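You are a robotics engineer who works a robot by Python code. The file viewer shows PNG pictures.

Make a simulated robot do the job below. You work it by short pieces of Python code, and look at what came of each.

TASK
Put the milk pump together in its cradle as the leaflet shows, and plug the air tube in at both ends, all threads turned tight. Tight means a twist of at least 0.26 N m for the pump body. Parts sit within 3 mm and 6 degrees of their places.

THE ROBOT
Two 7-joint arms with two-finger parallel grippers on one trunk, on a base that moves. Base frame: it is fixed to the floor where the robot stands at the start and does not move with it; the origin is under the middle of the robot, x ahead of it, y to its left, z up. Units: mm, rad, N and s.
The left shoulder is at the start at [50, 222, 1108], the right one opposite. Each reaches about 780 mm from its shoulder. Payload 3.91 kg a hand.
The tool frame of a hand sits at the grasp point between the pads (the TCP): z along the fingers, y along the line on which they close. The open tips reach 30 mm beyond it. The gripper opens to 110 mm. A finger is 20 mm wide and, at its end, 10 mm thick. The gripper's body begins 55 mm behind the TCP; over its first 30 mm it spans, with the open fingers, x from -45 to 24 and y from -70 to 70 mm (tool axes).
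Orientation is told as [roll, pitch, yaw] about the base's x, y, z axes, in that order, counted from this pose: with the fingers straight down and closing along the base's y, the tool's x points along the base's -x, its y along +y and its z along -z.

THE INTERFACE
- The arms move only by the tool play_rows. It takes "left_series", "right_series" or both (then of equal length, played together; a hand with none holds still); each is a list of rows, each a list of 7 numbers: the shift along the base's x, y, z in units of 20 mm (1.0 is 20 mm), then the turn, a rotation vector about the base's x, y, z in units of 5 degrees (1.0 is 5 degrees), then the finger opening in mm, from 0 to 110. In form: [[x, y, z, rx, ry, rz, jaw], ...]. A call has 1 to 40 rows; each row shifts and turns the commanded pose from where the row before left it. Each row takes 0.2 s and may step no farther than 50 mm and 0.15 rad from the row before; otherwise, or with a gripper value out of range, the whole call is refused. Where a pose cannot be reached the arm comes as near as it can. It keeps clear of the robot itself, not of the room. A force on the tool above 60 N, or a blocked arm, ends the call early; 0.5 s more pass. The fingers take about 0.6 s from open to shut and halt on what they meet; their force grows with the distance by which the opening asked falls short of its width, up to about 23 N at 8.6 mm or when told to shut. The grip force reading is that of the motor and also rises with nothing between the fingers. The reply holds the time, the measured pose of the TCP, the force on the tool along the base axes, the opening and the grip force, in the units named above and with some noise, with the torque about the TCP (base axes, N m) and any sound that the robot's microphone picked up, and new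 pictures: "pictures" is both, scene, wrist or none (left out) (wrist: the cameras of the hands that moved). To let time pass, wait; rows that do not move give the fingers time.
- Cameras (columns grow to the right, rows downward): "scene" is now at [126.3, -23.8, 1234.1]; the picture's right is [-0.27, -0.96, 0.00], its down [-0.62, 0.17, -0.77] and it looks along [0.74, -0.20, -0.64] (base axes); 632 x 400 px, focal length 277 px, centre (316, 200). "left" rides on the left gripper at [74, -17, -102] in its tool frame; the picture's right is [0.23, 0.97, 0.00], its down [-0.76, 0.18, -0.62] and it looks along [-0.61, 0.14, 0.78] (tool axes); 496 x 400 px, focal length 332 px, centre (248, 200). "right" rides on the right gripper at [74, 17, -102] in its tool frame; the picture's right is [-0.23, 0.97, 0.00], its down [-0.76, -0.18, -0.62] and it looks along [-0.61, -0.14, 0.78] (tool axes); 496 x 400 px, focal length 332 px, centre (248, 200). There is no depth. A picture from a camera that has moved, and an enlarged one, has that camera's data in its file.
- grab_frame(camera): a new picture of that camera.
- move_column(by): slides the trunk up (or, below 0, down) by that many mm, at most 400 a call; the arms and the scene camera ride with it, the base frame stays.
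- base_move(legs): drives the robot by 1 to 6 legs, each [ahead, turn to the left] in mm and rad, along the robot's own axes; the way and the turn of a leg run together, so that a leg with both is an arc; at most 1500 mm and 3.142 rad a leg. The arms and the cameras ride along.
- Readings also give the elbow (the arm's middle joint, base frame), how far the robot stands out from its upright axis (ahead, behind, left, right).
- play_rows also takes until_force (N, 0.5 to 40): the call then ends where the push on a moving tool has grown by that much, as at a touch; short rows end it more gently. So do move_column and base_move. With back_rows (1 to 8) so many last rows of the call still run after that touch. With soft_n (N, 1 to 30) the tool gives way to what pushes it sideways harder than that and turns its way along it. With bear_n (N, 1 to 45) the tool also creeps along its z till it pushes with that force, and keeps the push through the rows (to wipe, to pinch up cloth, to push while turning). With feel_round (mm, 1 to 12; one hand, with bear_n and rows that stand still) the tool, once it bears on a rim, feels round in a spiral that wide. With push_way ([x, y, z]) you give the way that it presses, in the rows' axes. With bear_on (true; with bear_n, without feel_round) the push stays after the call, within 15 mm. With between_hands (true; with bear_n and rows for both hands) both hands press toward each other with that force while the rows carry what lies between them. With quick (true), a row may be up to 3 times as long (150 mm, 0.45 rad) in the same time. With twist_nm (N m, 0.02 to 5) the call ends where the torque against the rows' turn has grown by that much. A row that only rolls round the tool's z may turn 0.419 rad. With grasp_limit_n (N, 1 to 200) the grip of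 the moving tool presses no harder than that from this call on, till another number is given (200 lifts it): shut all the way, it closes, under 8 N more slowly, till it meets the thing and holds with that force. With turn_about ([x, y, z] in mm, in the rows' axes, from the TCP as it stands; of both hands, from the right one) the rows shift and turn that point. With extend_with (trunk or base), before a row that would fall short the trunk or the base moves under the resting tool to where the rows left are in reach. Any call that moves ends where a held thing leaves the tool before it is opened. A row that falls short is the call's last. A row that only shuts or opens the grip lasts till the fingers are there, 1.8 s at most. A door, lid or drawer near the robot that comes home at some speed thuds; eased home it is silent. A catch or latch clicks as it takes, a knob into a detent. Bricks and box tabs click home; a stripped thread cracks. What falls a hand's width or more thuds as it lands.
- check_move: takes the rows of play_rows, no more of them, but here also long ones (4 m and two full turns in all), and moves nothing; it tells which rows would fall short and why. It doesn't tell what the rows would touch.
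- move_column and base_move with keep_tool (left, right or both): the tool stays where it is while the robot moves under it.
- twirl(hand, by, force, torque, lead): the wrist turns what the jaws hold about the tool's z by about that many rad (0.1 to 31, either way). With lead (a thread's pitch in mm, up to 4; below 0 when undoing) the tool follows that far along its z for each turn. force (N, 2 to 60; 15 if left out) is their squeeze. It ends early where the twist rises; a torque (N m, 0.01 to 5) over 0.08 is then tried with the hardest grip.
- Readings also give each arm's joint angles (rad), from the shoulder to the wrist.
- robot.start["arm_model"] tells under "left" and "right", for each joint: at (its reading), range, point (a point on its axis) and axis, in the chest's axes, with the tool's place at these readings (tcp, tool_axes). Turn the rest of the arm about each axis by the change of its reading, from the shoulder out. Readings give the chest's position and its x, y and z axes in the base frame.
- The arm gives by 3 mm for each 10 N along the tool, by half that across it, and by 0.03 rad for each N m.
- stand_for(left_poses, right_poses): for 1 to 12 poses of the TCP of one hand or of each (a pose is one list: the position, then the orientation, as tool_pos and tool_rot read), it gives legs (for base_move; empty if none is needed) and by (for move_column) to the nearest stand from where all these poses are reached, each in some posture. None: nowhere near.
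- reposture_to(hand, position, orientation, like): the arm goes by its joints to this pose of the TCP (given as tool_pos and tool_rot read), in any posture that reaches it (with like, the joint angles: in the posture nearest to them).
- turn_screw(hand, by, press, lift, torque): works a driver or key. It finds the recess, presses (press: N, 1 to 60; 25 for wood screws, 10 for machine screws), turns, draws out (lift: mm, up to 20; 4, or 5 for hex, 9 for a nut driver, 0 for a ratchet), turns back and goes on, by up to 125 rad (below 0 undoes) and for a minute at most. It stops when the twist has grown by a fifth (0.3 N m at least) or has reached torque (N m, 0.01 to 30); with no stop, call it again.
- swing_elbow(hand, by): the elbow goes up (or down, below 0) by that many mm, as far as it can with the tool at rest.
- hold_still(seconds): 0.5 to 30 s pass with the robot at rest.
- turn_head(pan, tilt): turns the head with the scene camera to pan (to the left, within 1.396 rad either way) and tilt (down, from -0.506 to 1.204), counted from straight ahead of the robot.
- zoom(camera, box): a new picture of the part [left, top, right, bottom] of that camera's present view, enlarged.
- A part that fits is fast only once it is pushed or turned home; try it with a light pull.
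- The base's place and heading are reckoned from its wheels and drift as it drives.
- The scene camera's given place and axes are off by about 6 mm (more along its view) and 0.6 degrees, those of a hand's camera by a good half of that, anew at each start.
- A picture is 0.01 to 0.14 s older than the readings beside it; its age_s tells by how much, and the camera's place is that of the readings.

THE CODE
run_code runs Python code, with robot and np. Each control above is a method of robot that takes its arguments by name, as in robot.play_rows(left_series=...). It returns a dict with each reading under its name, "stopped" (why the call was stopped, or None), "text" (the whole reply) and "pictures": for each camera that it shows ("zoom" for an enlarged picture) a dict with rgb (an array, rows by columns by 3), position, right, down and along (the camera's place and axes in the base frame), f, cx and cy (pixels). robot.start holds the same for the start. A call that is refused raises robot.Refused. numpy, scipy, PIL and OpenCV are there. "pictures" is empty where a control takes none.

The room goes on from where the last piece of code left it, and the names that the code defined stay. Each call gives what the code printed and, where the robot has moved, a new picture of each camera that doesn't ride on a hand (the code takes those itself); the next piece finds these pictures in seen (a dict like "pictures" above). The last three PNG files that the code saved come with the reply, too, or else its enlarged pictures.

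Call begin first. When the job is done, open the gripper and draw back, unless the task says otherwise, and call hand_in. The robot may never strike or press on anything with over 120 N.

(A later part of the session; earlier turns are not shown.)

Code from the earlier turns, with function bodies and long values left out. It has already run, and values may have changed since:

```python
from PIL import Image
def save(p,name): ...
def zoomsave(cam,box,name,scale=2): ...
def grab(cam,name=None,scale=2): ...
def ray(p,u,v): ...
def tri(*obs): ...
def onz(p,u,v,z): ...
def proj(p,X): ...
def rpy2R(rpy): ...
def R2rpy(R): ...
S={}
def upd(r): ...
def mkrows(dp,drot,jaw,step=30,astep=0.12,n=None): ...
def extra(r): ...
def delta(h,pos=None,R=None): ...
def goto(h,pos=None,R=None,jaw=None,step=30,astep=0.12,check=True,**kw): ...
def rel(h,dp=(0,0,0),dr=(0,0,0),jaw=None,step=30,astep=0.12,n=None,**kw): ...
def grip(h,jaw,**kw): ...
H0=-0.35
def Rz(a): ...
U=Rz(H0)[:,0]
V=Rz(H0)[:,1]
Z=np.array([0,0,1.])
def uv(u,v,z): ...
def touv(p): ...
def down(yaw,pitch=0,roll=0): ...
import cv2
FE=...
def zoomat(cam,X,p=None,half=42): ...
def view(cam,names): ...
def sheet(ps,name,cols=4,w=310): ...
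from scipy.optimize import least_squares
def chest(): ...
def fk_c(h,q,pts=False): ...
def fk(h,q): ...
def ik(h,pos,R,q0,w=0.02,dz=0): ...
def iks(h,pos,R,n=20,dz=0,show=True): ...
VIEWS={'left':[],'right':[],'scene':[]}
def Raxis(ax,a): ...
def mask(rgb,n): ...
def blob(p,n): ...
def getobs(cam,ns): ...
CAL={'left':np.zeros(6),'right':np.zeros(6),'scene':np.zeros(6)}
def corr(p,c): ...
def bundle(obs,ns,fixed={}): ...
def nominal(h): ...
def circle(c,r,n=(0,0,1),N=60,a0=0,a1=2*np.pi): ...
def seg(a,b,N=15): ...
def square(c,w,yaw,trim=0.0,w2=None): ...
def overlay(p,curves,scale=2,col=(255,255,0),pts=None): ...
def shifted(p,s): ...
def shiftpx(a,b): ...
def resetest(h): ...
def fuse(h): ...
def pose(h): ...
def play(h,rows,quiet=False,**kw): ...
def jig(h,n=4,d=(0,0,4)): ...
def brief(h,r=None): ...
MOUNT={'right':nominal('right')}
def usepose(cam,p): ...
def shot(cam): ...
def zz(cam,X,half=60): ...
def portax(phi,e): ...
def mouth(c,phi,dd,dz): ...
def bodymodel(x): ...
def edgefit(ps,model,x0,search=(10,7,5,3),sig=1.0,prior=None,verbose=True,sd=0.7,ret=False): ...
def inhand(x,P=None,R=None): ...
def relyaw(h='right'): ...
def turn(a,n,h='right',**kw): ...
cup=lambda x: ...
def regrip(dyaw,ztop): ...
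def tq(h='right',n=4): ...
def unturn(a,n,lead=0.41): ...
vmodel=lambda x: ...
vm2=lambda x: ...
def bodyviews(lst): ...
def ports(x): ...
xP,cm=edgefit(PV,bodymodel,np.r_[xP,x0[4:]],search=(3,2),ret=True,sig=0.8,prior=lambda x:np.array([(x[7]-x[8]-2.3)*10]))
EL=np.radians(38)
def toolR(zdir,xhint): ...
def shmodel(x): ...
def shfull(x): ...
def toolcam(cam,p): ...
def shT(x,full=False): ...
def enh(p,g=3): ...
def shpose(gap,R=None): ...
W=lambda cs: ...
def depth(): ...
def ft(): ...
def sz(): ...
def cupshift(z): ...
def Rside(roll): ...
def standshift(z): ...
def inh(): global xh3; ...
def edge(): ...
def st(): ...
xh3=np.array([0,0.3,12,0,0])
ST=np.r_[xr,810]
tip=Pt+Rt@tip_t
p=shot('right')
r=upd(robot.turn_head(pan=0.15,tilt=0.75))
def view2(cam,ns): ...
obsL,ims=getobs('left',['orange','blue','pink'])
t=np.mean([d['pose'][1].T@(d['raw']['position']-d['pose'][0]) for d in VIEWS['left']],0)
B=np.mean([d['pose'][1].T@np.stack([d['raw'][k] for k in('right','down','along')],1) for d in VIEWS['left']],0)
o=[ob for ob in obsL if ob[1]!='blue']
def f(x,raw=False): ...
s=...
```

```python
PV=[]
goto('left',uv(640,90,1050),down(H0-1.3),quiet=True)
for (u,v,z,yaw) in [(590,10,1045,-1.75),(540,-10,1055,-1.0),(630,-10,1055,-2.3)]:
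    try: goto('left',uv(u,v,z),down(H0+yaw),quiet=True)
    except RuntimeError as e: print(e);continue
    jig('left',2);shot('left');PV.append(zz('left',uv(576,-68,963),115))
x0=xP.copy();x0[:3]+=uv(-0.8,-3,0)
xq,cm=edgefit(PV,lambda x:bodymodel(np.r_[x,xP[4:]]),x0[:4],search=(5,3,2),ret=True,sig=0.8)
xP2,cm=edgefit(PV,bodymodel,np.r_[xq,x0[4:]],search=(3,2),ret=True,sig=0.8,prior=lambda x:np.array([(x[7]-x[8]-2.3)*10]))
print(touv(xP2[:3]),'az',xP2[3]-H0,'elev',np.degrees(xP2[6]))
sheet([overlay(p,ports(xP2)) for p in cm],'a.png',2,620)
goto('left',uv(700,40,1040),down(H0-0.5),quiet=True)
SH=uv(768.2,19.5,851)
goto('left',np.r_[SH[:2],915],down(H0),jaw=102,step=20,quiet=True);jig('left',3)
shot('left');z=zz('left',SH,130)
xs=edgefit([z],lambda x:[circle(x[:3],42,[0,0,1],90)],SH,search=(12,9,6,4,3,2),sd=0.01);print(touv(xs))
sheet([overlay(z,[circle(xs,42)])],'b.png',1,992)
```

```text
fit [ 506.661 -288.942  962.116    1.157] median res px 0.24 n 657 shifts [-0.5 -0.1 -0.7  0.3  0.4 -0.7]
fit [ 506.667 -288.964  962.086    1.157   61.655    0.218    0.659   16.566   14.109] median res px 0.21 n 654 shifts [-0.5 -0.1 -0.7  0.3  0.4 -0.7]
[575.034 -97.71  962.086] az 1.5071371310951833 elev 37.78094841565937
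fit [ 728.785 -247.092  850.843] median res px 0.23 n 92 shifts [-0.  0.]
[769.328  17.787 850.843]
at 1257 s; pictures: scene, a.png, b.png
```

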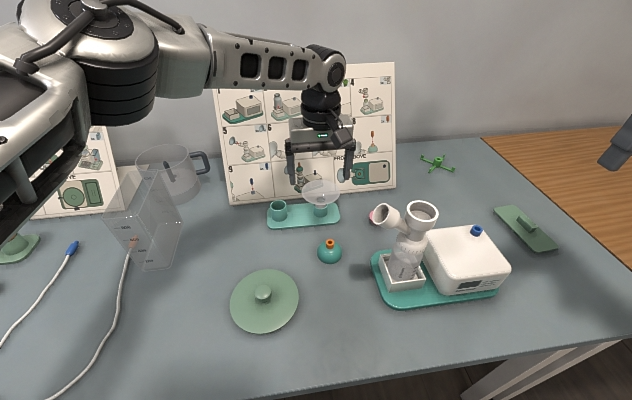

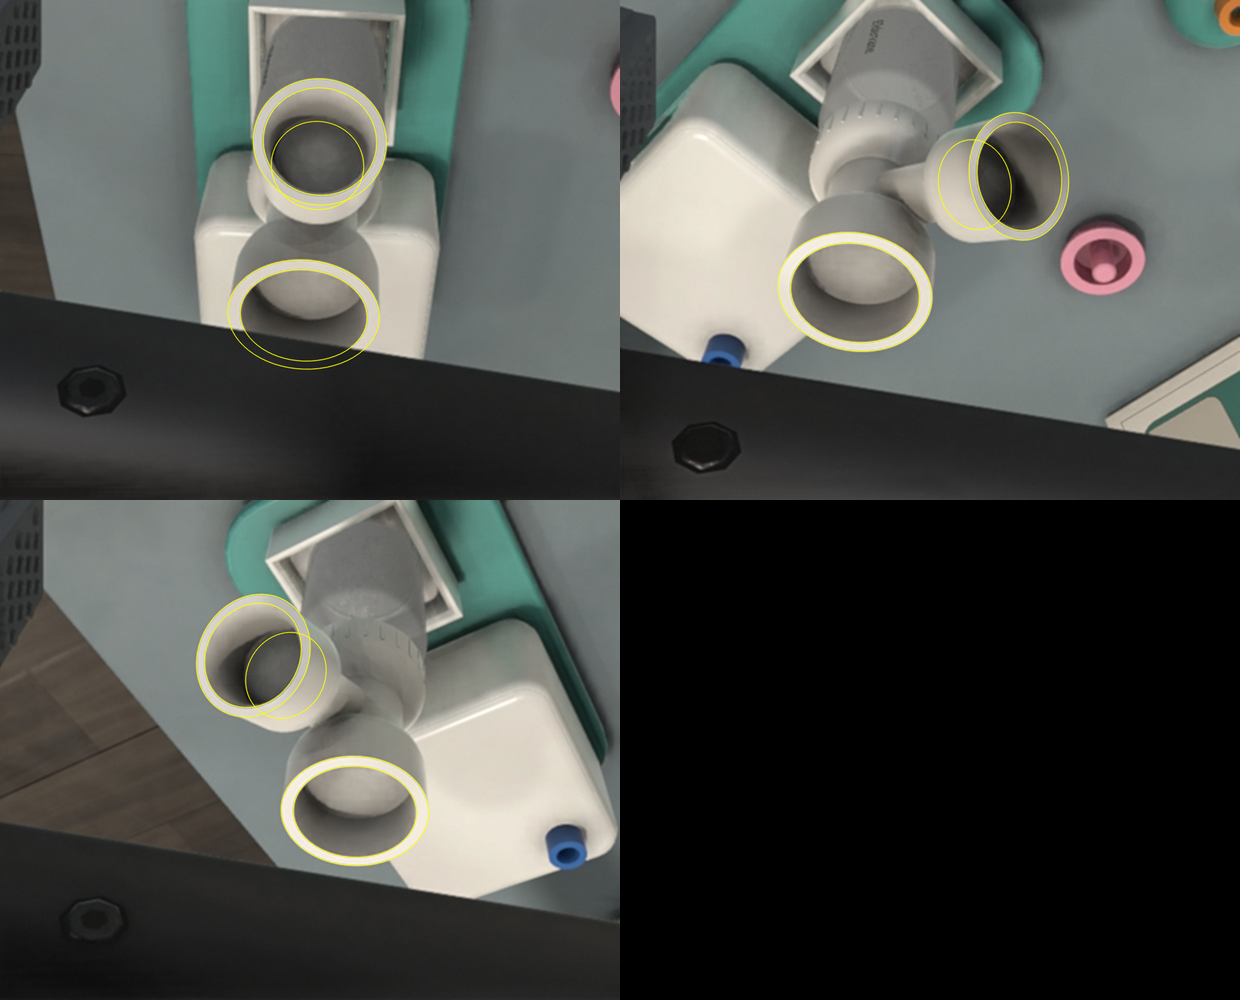

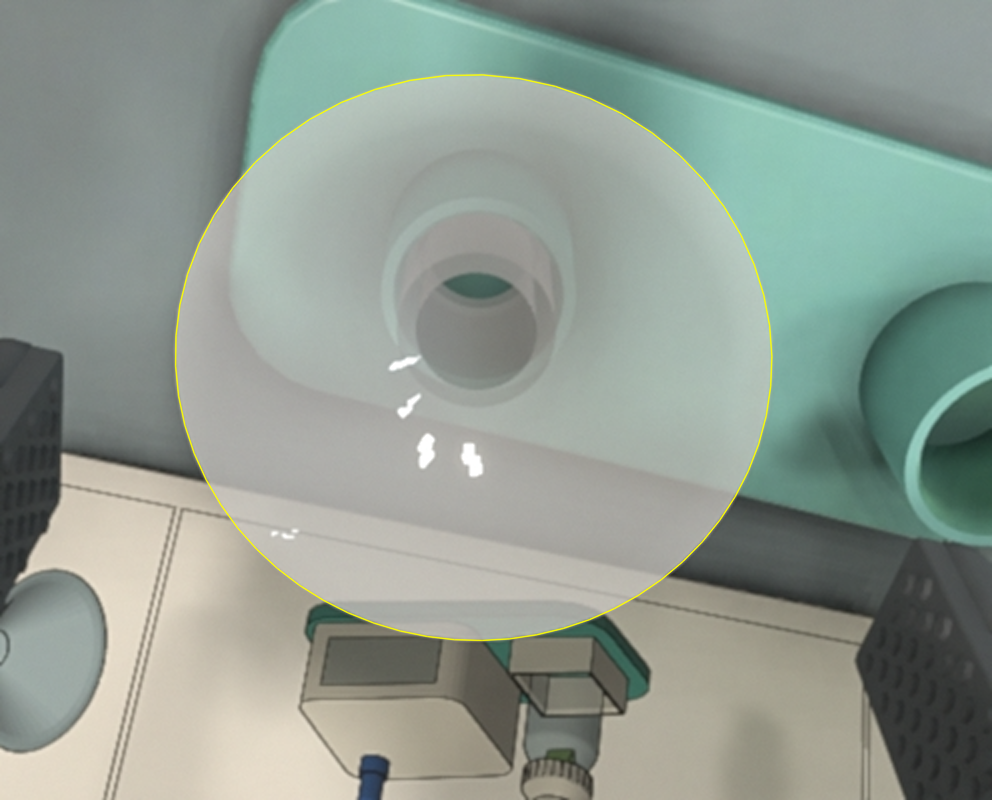

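```python
SH=xs.copy()
r=goto('left',np.r_[SH[:2],863],down(H0),step=6,until_force=3);assert not r['stopped']
goto('left',np.r_[SH[:2],863],down(H0),quiet=True)
def inhL(x0=None,search=(9,6,4,3,2)):
    global xl
    z=robot.zoom(camera='left',box=[95,30,395,272])['pictures']['zoom']
    xl=edgefit([toolcam('left',z)],lambda x:shT(np.r_[x,24,12.47]),xl if x0 is None else x0,search=search,sd=0.01,verbose=False);return xl
print(inhL([0,0,12,0,0]))
grip('left',90,quiet=True);grip('left',0,grasp_limit_n=7);print(inhL())
r=rel('left',(0,0,32),step=3,until_force=4)
rel('left',(0,0,60),step=10,quiet=True);print(inhL())
p=shot('left');sheet([overlay(toolcam('left',p),shT(np.r_[xl,24,12.47],True))],'b.png',1,992)
```

```text
>> left joints allow a turn about the tool's z of: [4.014, -2.094]
left uvz [769.4  17.5 862.9] rot [-0.001  0.    -0.345] F [-0.6 -0.6  0.1] T [-0.02  0.02 -0.01] gap 101.7 grip 0.0 stop None
[ 1.023  1.177 13.181 -0.001 -0.003]
  >> left joints allow a turn about the tool's z of: [4.014, -2.094]
left uvz [769.4  17.7 863. ] rot [-0.001  0.    -0.345] F [-0.1 -0.1  0. ] T [ 0.02  0.05 -0.02] gap 82.7 grip 5.6 stop None
[ 1.265  0.139 13.217 -0.003 -0.011]
  >> left joints allow a turn about the tool's z of: [4.014, -2.094]
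left uvz [769.4  17.5 894.9] rot [-0.002  0.    -0.345] F [0.1 0.3 0.1] T [-0.02  0.04 -0.02] gap 82.7 grip 6.5 stop None
[ 1.281  0.14  13.188 -0.002 -0.009]
at 1267 s; pictures: scene, b.png
```

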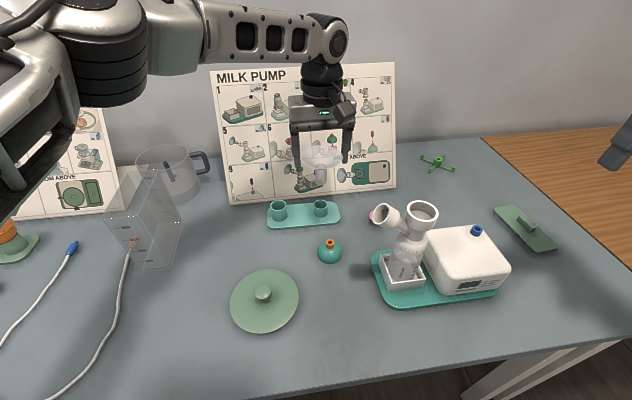

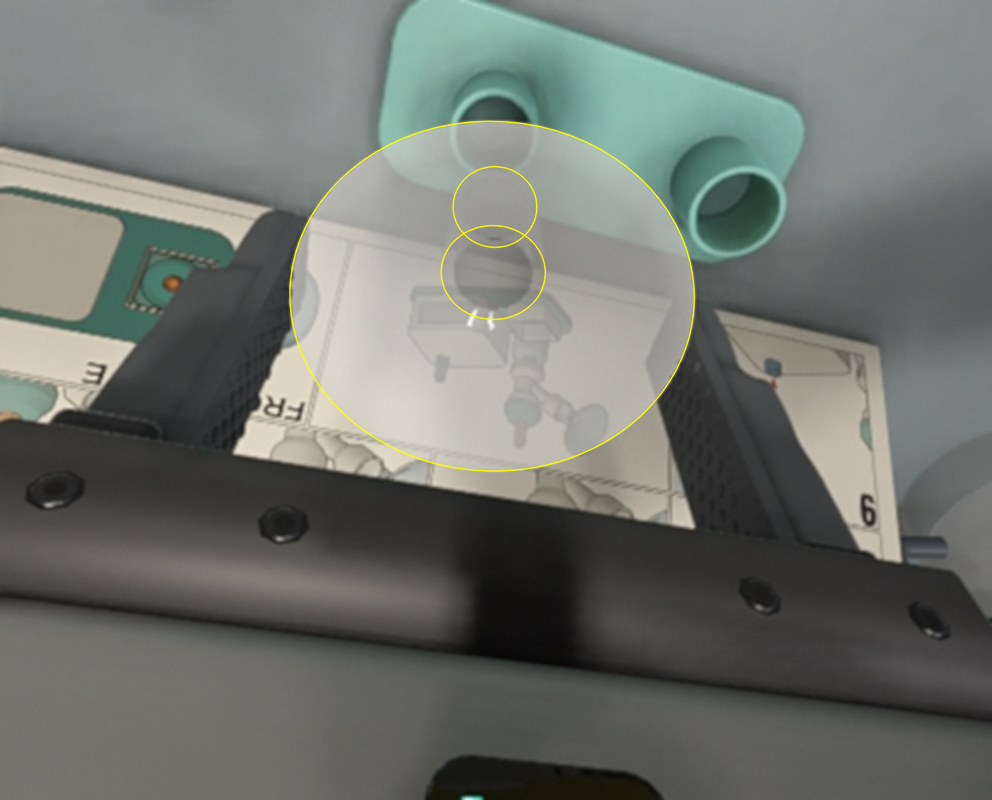

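```python
xP=xP2.copy();AZ=xP[3]+0.025;PA=portax(AZ,EL)
goto('left',uv(700,80,1060),down(H0-0.8),step=20,quiet=True)
goto('left',uv(600,170,1070),down(AZ-np.pi),step=20,quiet=True)
RI=toolR(-PA,-Z)
goto('left',mouth(xP[:3],AZ,xP[4],xP[5])+PA*190,RI,step=15,astep=0.08);print(S['left_joint angles'],touv(np.array(S['left_elbow'])))
h0=portax(xP[3],0);RH=toolR(h0*0.5-Z*0.866,-h0)
CUP=xP[:3]-Z*8
goto('right',uv(580,-200,1070),down(xP[3]),jaw=70,quiet=True)
goto('right',CUP-RH[:,2]*85,RH,quiet=True);jig('right',3);print(S['right_joint angles'])
shot('right');z=zz('right',xP[:3],100)
xc=edgefit([z],cup,xP[:3],sd=0.01);print(touv(xc),touv(xP[:3]))
sheet([overlay(z,bodymodel(np.r_[xc,xP[3:]]))],'a.png',1,992)
```

```text
>> left joints allow a turn about the tool's z of: [2.793, -3.84]
left uvz [ 583.2  113.8 1078.7] rot [-0.008 -0.913 -1.952] F [-0.6 -0.6 -0.2] T [0.01 0.04 0.01] gap 82.7 grip 5.7 stop None
[1.953, 1.196, -1.717, 2.258, 2.079, -0.763, -0.333] [ 513.48   540.543 1168.8  ]
[1.536, 0.834, -1.306, 1.702, 2.0, -1.497, -0.925]
fit [ 507.08  -287.752  963.729] median res px 0.24 n 122 shifts [-0.  0.]
[575.007 -96.429 963.729] [575.034 -97.71  962.086]
at 1282 s; pictures: scene, a.png
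```

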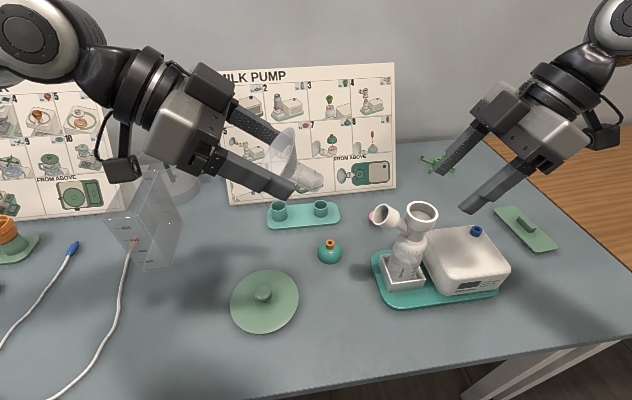

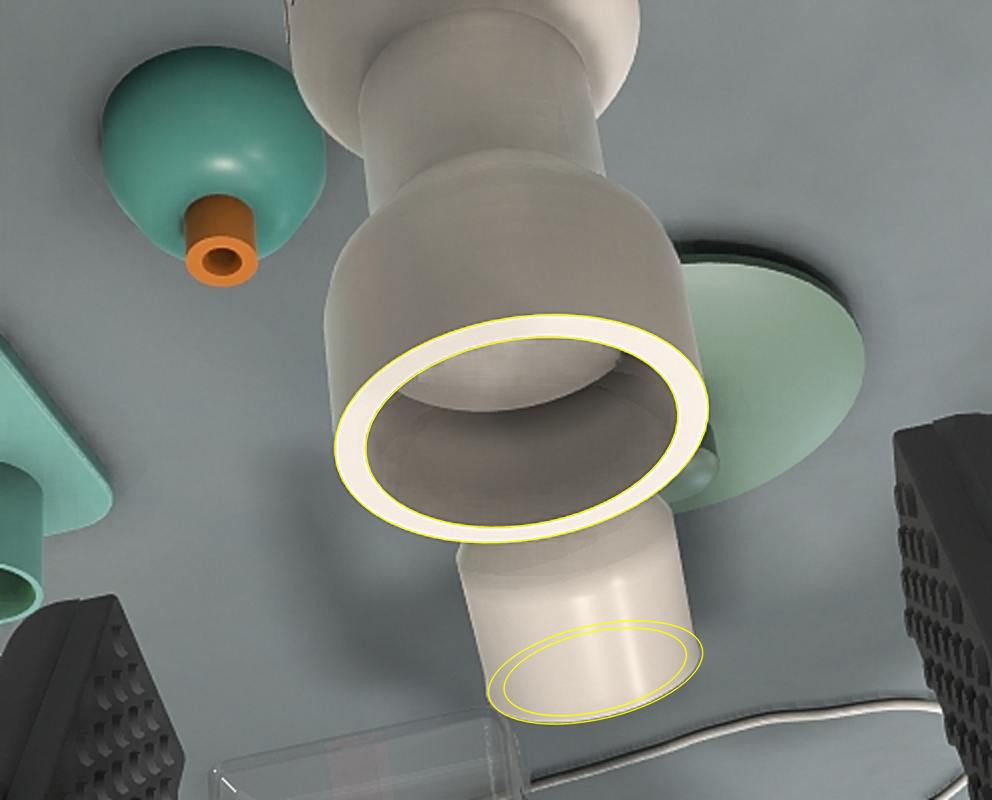

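```python
CUP=uv(575,-96.6,954.5)
r=goto('right',CUP-RH[:,2]*5,RH,step=6,until_force=3);assert not r['stopped']
goto('right',CUP-RH[:,2]*5,RH,quiet=True)
grip('right',0,grasp_limit_n=6);grip('right',0,grasp_limit_n=200)
print(tq())
for i in range(3):
    rel('right',(0,0,0),(0,0,0.01),quiet=True,turn_about=[float(a) for a in RH[:,2]*5]);T,F=tq(n=2);print(T,F)
    if T[2]<-0.07: break
MOUTH=mouth(xP[:3],AZ,xP[4],xP[5]);RI=toolR(-PA,-Z)
inhL();n_t=np.array([xl[3],xl[4],-1]);n_t/=np.linalg.norm(n_t);tipL=xl[:3]-64*n_t;print(xl)
goto('left',MOUTH+PA*40-RI@tipL,RI,step=10,quiet=True);jig('left',3,PA*4)
shot('left');Pt,Rt=pose('left');z=zz('left',MOUTH,100)
sheet([overlay(enh(z,2),ports(np.r_[xP[:3],AZ,xP[4:]])+W(shT(np.r_[xl,24,12.47],True)))],'a.png',1,992)
shot('scene');zs=zz('scene',MOUTH+PA*10,70);sheet([zs],'b.png',1,1264)
```

```text
>> right joints allow a turn about the tool's z of: [4.014, -2.094]
right uvz [574.9 -99.1 958.8] rot [-0.002 -0.523  1.158] F [-0.5  0.2  0. ] T [ 0.01  0.03 -0.01] gap 69.6 grip 0.1 stop None
  >> right joints allow a turn about the tool's z of: [4.014, -2.094]
right uvz [574.9 -99.1 959. ] rot [ 0.012 -0.524  1.151] F [ 0.8 -0.5  0.6] T [0.   0.   0.01] gap 44.0 grip 6.7 stop None
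  >> right joints allow a turn about the tool's z of: [4.014, -2.094]
right uvz [574.9 -99.1 959. ] rot [ 0.012 -0.524  1.151] F [-0.3  0.3 -0.4] T [-0.03 -0.01  0.  ] gap 43.3 grip 22.9 stop None
(array([-0.003, -0.005,  0.002]), array([-0.075, -0.05 ,  0.325]))
[-0.005  0.015  0.   ] [-0.1  -0.45  0.25]
[-0.155  0.08  -0.02 ] [-0.6  -0.55  0.4 ]
[-0.07   0.015 -0.04 ] [-0.05 -0.6   0.4 ]
[ 1.277  0.128 13.152 -0.003 -0.011]
at 1301 s; pictures: scene, a.png, b.png
```

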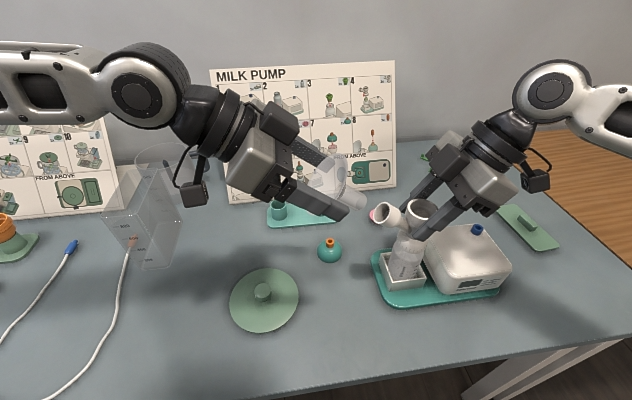

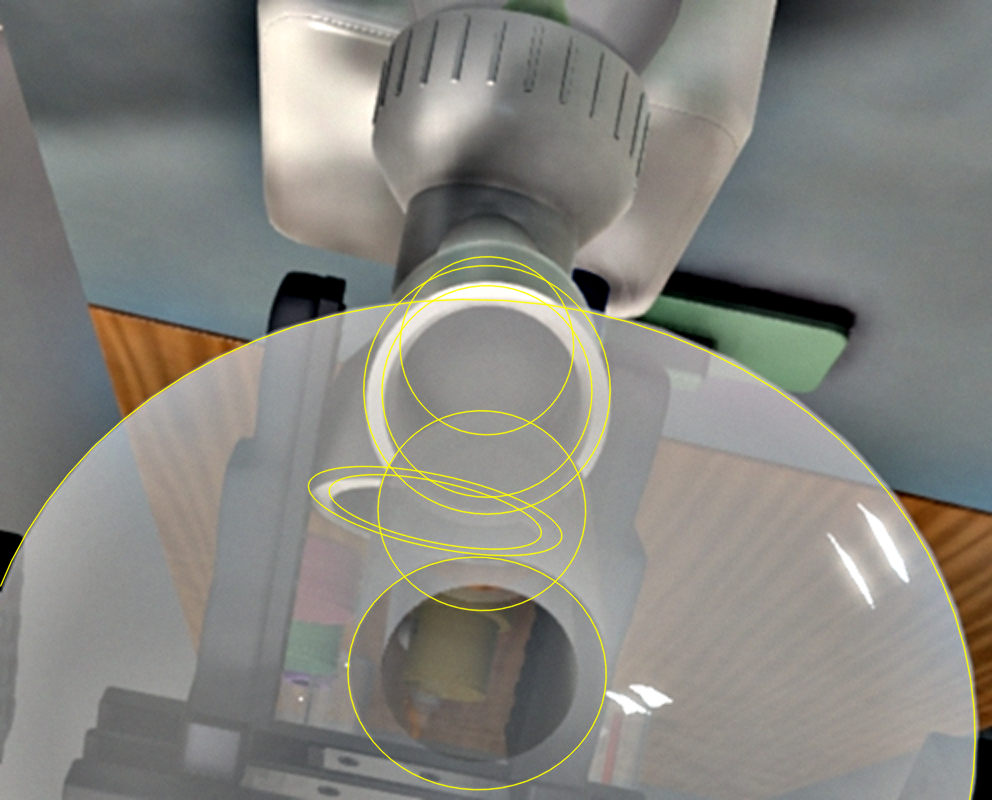

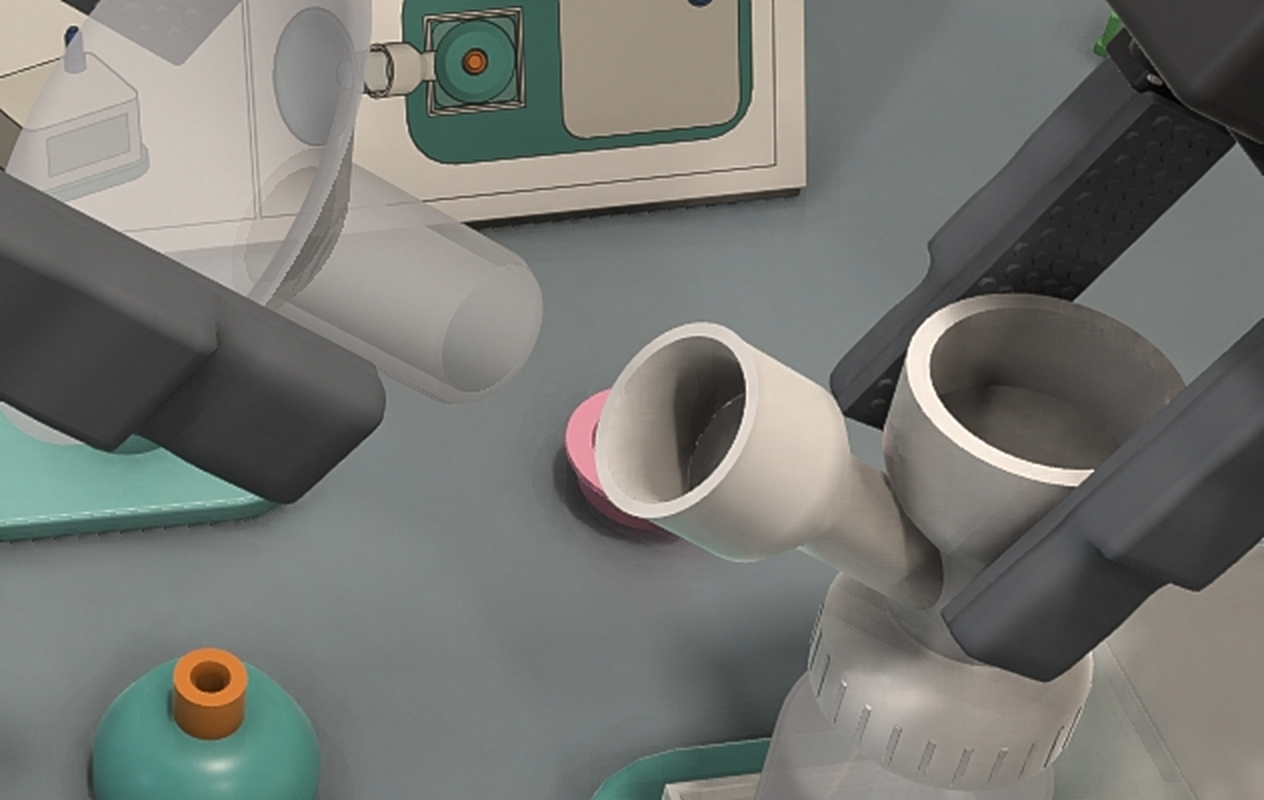

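```python
import inspect
print(MOUTH, PA, AZ, EL, xl, tipL)
print(pose('left'), pose('right'))
```

```text
[ 530.031 -231.908  962.304] [0.299 0.729 0.616] 1.1821371310951831 0.6632251157578453 [ 1.277  0.128 13.152 -0.003 -0.011] [ 1.46   0.811 77.148]
(array([ 563.457, -146.944, 1035.65 ]), array([[ 0.23 ,  0.926, -0.3  ],
       [ 0.57 , -0.378, -0.729],
       [-0.789, -0.003, -0.615]])) (array([ 506.9, -290.8,  958.8]), array([[-0.331, -0.926,  0.181],
       [-0.801,  0.377,  0.466],
       [-0.499,  0.01 , -0.866]]))
at 1301 s; pictures: none, as the robot has not moved
```

```python
print(xP if 'xP' in globals() else None)
pl=shot('left')
zl=zz('left',MOUTH,45)
im=overlay(zl,[circle(MOUTH,16.55,PA),circle(MOUTH,14.12,PA)],scale=2)
Image.fromarray(im).save('a.png')
Image.fromarray(cv2.resize(pl['rgb'],None,fx=2,fy=2,interpolation=cv2.INTER_CUBIC)).save('b.png')
pr=shot('right')
Image.fromarray(cv2.resize(pr['rgb'],None,fx=2,fy=2,interpolation=cv2.INTER_CUBIC)).save('c.png')
```

```text
[ 506.667 -288.964  962.086    1.157   61.655    0.218    0.659   16.566   14.109]
at 1302 s; pictures: scene, a.png, b.png, c.png
```

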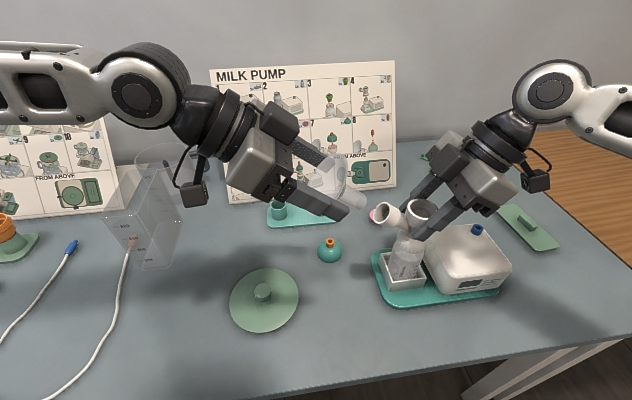

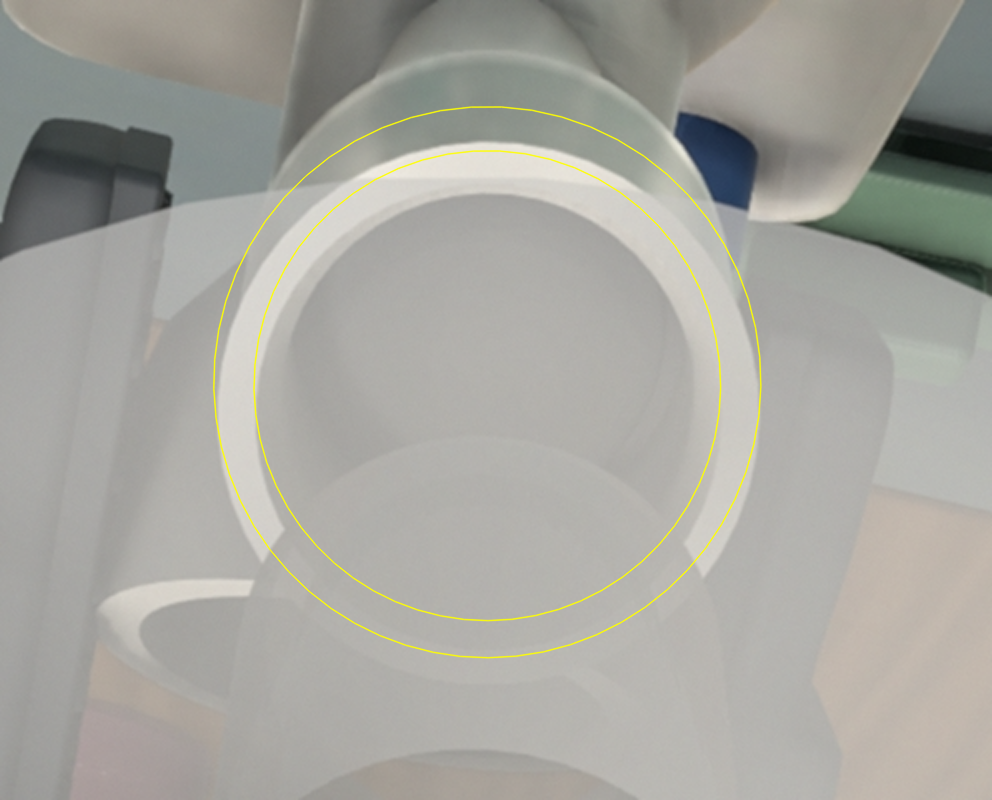

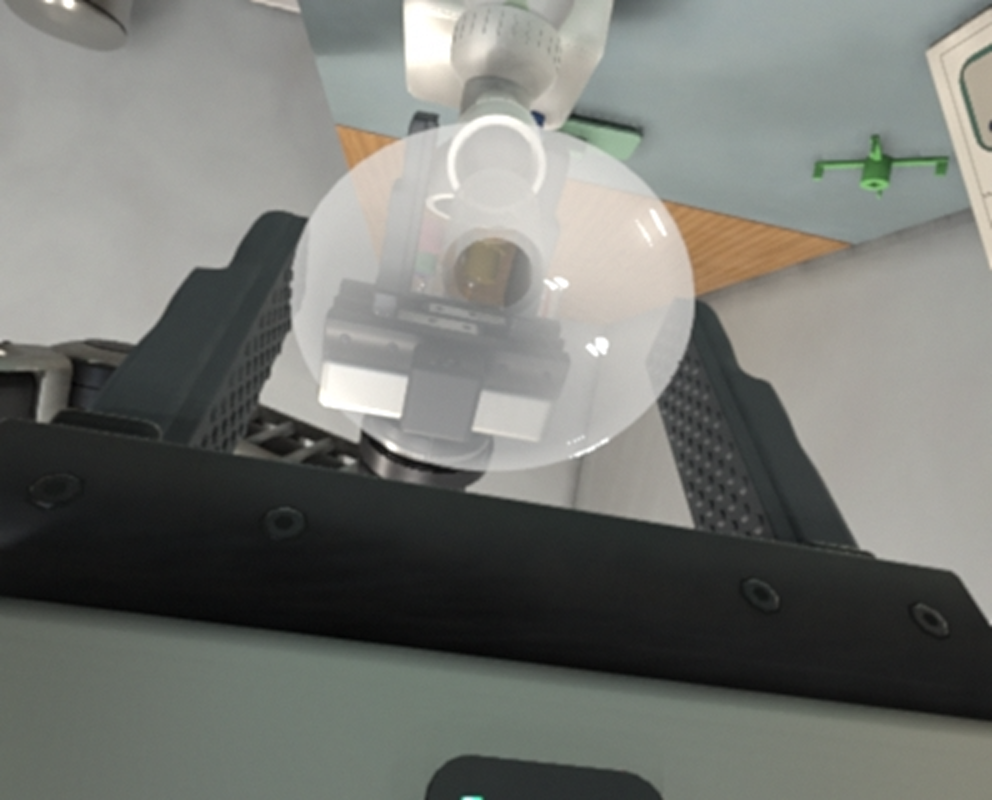

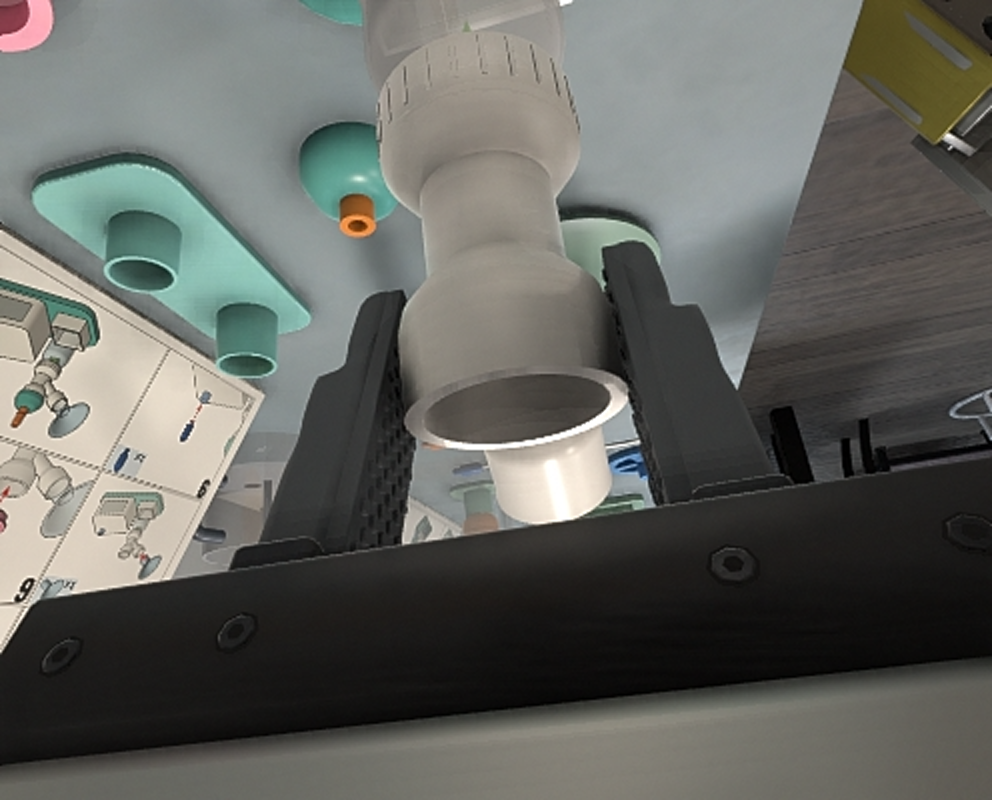

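```python
Pt,Rt=pose('left')
def mfit(z,M0,a0,search=(24,14,8,4,3),free_axis=False):
    # only the visible (lower in world) arc is reliable
    def arcs(M,a):
        return [circle(M,16.56,a,90),circle(M,14.11,a,90)]
    def model(x):
        a=a0 if not free_axis else portax(x[3],x[4])
        cs=arcs(x[:3],a)
        return [c[keep] for c in cs]
    c0=arcs(M0,a0)[0];q=proj(z,c0);qc=proj(z,M0[None])[0]
    k=np.where(q[:,1]<qc[1]+0.45*(q[:,1].max()-qc[1]))[0]
    # make contiguous
    br=np.where(np.diff(k)>1)[0]
    keep=np.r_[k[br[0]+1:],k[:br[0]+1]] if len(br) else k
    x0=np.r_[M0,AZ,EL] if free_axis else M0
    return edgefit([z],model,x0,search=search,sd=0.01)
M0=MOUTH-2.3*Rt[:,0]
x=mfit(zl,M0,PA,search=(8,6,4,3))
print(x,(x-MOUTH),(x-Pt)@Rt)
x5=mfit(zl,x,PA,search=(4,3),free_axis=True)
print(x5,(x5[:3]-Pt)@Rt,AZ,EL)
im=overlay(zl,[circle(x,16.55,PA),circle(x,14.12,PA),circle(x-20*PA,12.5,PA),circle(x-22*PA,16.55,PA)]+W([circle(tipL,12.5,(0,0,1))]),scale=2)
Image.fromarray(im).save('a.png')
print(inhL())
```

```text
fit [ 529.912 -233.617  963.596] median res px 0.42 n 93 shifts [0. 0.]
[ 529.912 -233.617  963.596] [-0.119 -1.709  1.292] [ -0.265   1.941 117.582]
fit [ 529.925 -233.566  963.579    1.19     0.675] median res px 0.43 n 94 shifts [0. 0.]
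[ 529.925 -233.566  963.579    1.19     0.675] [ -0.22    1.933 117.551] 1.1821371310951831 0.6632251157578453
[ 1.289  0.129 13.167 -0.001 -0.01 ]
at 1302 s; pictures: a.png
```

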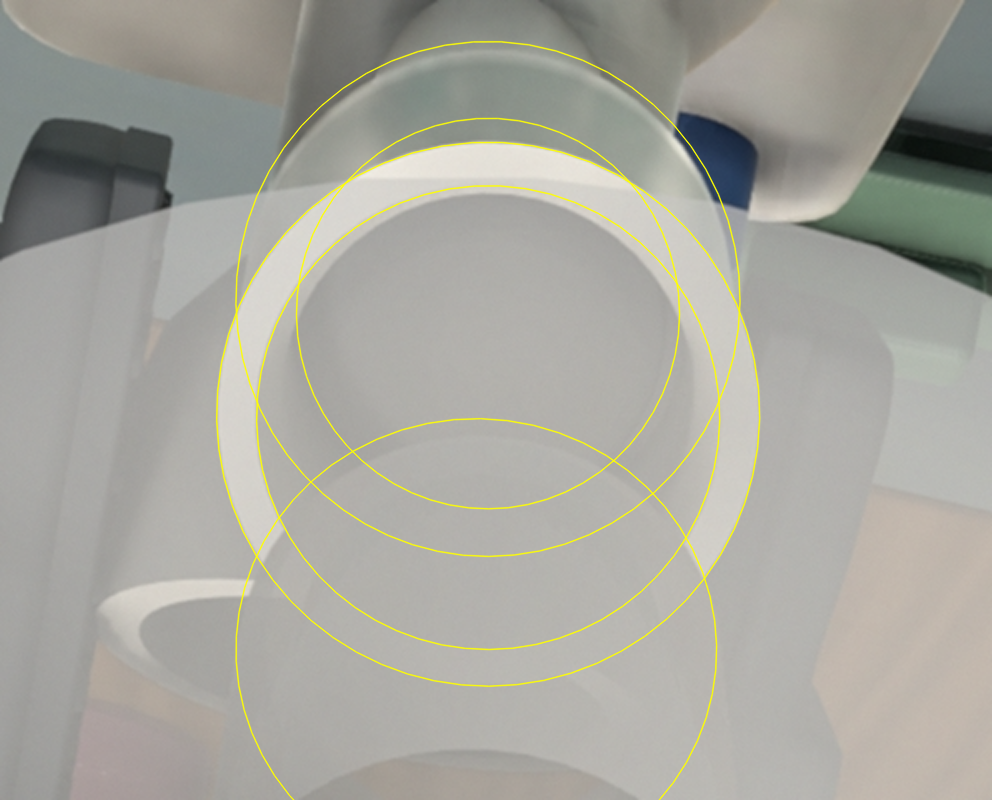

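```python
MOUTH=x.copy()
r=rel('left',Rt@np.array([-1.6,0.9,32]),step=8)
pl=shot('left');Pt,Rt=pose('left')
zl=zz('left',MOUTH,45)
x=mfit(zl,MOUTH,PA,search=(8,6,4,3))
print((x-Pt)@Rt,x-MOUTH, Rt.T@PA)
im=overlay(zl,[circle(x,16.55,PA),circle(x,14.12,PA)]+W([circle(tipL,12.5,(0,0,1))]),scale=2)
Image.fromarray(im).save('a.png')
Image.fromarray(cv2.resize(zl['rgb'],None,fx=2,fy=2,interpolation=cv2.INTER_CUBIC)).save('b.png')
zs=zz('scene',MOUTH,40) if 'scene' in CAL else zoomat('scene',MOUTH,None,40)
Image.fromarray(zs['rgb']).save('c.png')
```

```text
>> left joints allow a turn about the tool's z of: [2.967, -3.84]
left uvz [ 579.6   28.9 1017.1] rot [-0.006 -0.909 -1.952] F [-0.2 -0.6 -0.2] T [ 0.02  0.   -0.01] gap 82.7 grip 6.7 stop None
fit [ 530.266 -233.088  964.468] median res px 0.42 n 84 shifts [0. 0.]
[ 0.841  1.088 84.334] [0.354 0.529 0.872] [-0.001 -0.001 -1.   ]
at 1304 s; pictures: scene, a.png, b.png, c.png
```

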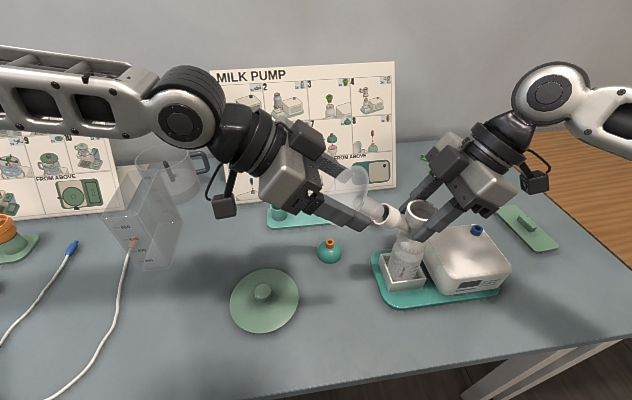

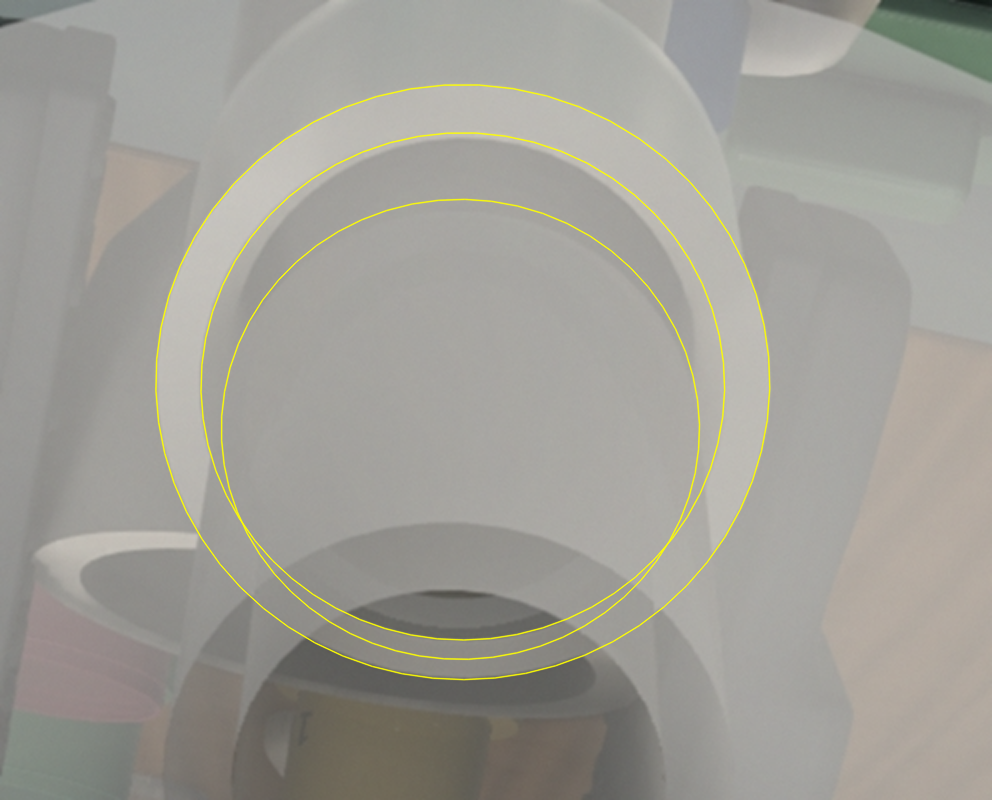

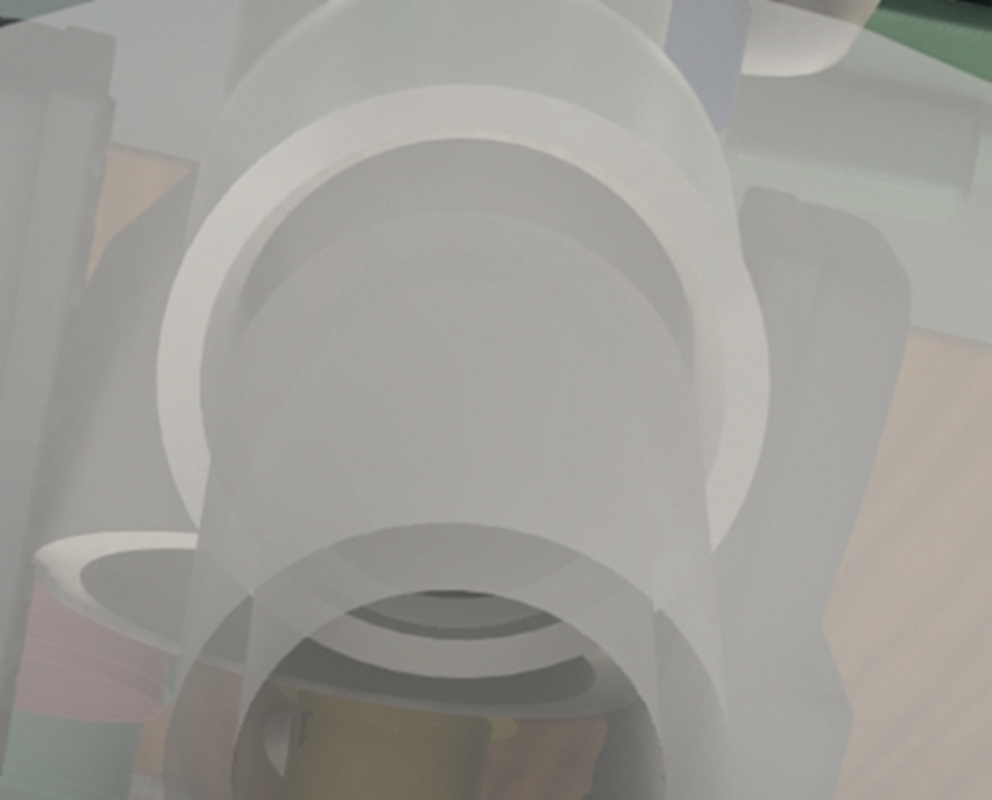

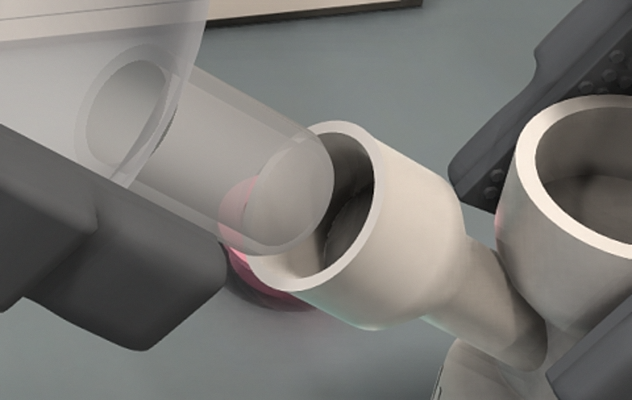

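```python
MOUTH=(x+MOUTH)/2
F0l=tq('left',3)[1];F0r=np.array(S['right_contact_force'])
F0r=tq('right',3)[1]
print(F0l,F0r)
rel('left',Rt@np.array([-0.4,0.2,4]),step=4,quiet=True)
adv=4
for i in range(12):
    rel('left',-PA*2,quiet=True);adv+=2
    T,F=tq('left',1);Fr=np.array(S['right_contact_force'])
    Fl=(F-F0l)@Rt
    print(adv,'depth %.1f'%(adv-7.2),'Fl tool',Fl.round(1),'T',(T@Rt).round(2),'Fr',((Fr-F0r)@Rt).round(1),'gap',S['left_gripper_opening'] if 'left_gripper_opening' in S else '')
    if np.linalg.norm(Fl)>8: break
print(inhL())
```

```text
[ 0.1 -0.1 -0.3] [-0.133 -0.167 -0.1  ]
6 depth -1.2 Fl tool [0.4 0.6 0.3] T [0.02 0.01 0.02] Fr [ 0.   0.1 -0.7] gap 
8 depth 0.8 Fl tool [-0.1  0.1 -0.5] T [ 0.02 -0.01  0.04] Fr [-0.5 -0.4  0.7] gap 
10 depth 2.8 Fl tool [0.2 0.2 0.1] T [-0.01  0.01 -0.01] Fr [-0.6  0.4  0.3] gap 
12 depth 4.8 Fl tool [-0.  -0.  -0.4] T [ 0.02  0.01 -0.02] Fr [ 0.1 -0.2 -0.6] gap 
14 depth 6.8 Fl tool [-0.   0.2  0.2] T [0.01 0.03 0.02] Fr [-1.3  0.8 -0.3] gap 
16 depth 8.8 Fl tool [-0.1  0.6 -0.5] T [-0.02 -0.02 -0.01] Fr [-0.2 -0.1 -0.2] gap 
18 depth 10.8 Fl tool [ 0.7 -0.4 -0.4] T [-0.01 -0.01  0.01] Fr [-0.3  0.1 -0.1] gap 
20 depth 12.8 Fl tool [-0.4  0.7  0. ] T [-0.04 -0.03  0.05] Fr [-1.1  0.6  0.3] gap 
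22 depth 14.8 Fl tool [0.4 0.8 0.2] T [-0.02 -0.01 -0.02] Fr [-1.1 -0.3 -0.1] gap 
24 depth 16.8 Fl tool [-0.2 -0.1 -0.7] T [-0.01 -0.    0.02] Fr [ 0.3 -0.1 -0.1] gap 
  >> heard: snap
26 depth 18.8 Fl tool [ 1.1 -0.5 -4. ] T [ 0.03 -0.02 -0.04] Fr [-2.7 -0.7  1.6] gap 
28 depth 20.8 Fl tool [ 0.4  0.2 -5. ] T [-0.03  0.02 -0.03] Fr [-2.2 -0.3  3.3] gap 
[ 1.421  0.137 11.427 -0.005  0.   ]
at 1321 s; pictures: scene, 2157_zoom.png
```

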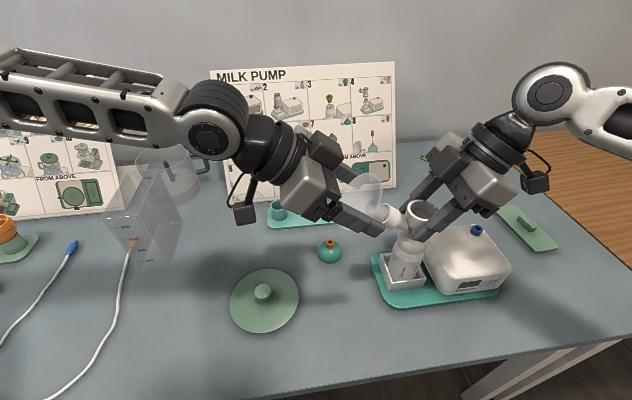

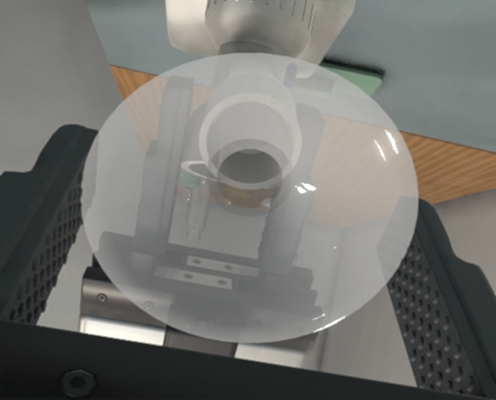

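```python
for i in range(4):
    rel('left',PA*1.0,quiet=True);adv-=1
    T,F=tq('left',2);Fr=np.array(S['right_contact_force'])
    Fl=(F-F0l)@Rt
    print(adv,'Fl tool',Fl.round(1),'Fr',((Fr-F0r)@Rt).round(1))
    if Fl[2]>3: break
print(inhL())
zs=zoomat('scene',MOUTH,None,50)
Image.fromarray(zs['rgb']).save('c.png')
```

```text
27 Fl tool [ 0.5 -0.5 -4.3] Fr [-2.1 -0.6  2.2]
26 Fl tool [ 1.4 -0.2 -2.3] Fr [-2.3 -0.3  2. ]
25 Fl tool [ 0.3  0.2 -0.4] Fr [-1.2  0.5  2.2]
24 Fl tool [1.  0.9 3. ] Fr [-1.8 -1.3 -0.7]
[ 1.458  0.175 11.421 -0.    -0.   ]
at 1326 s; pictures: scene, c.png
```

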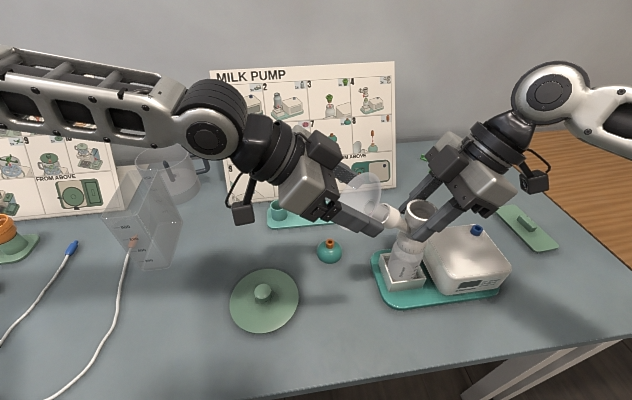

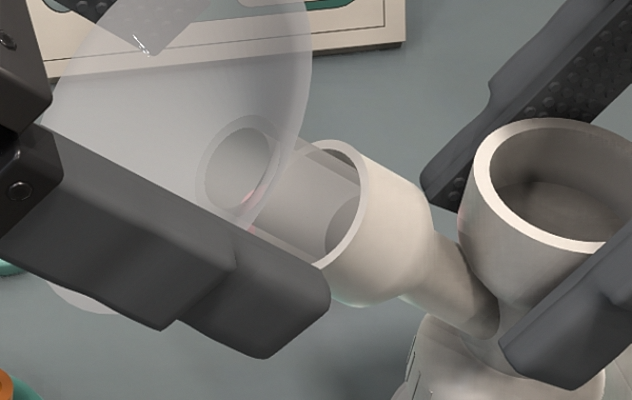

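```python
rel('left',-PA*1.2,quiet=True)
grip('left',106)
z=robot.zoom(camera='left',box=[0,0,496,400])['pictures']['zoom']
Image.fromarray(z['rgb']).save('a.png')
print(tq('left',2)[1]-F0l)
rel('left',PA*8,step=4,until_force=3)
print(inhL(np.array([1.4,0.1,19.5,0,0])))
z=robot.zoom(camera='left',box=[0,0,496,400])['pictures']['zoom']
Image.fromarray(z['rgb']).save('b.png')
```

```text
>> left joints allow a turn about the tool's z of: [2.967, -3.84]
left uvz [ 579.2    9.1 1002. ] rot [-0.005 -0.907 -1.955] F [-0.9  0.   0. ] T [-0.02 -0.01  0.01] gap 105.9 grip 0.1 stop None
[ 0.3  -0.35  0.45]
  >> left joints allow a turn about the tool's z of: [2.967, -3.84]
left uvz [ 579.4   15.3 1007.2] rot [-0.005 -0.911 -1.954] F [ 1.7 -0.4 -0.3] T [ 0.   -0.02  0.  ] gap 105.9 grip 0.1 stop None
[ 2.664  0.604 18.731  0.002  0.001]
at 1330 s; pictures: scene, a.png, b.png
```

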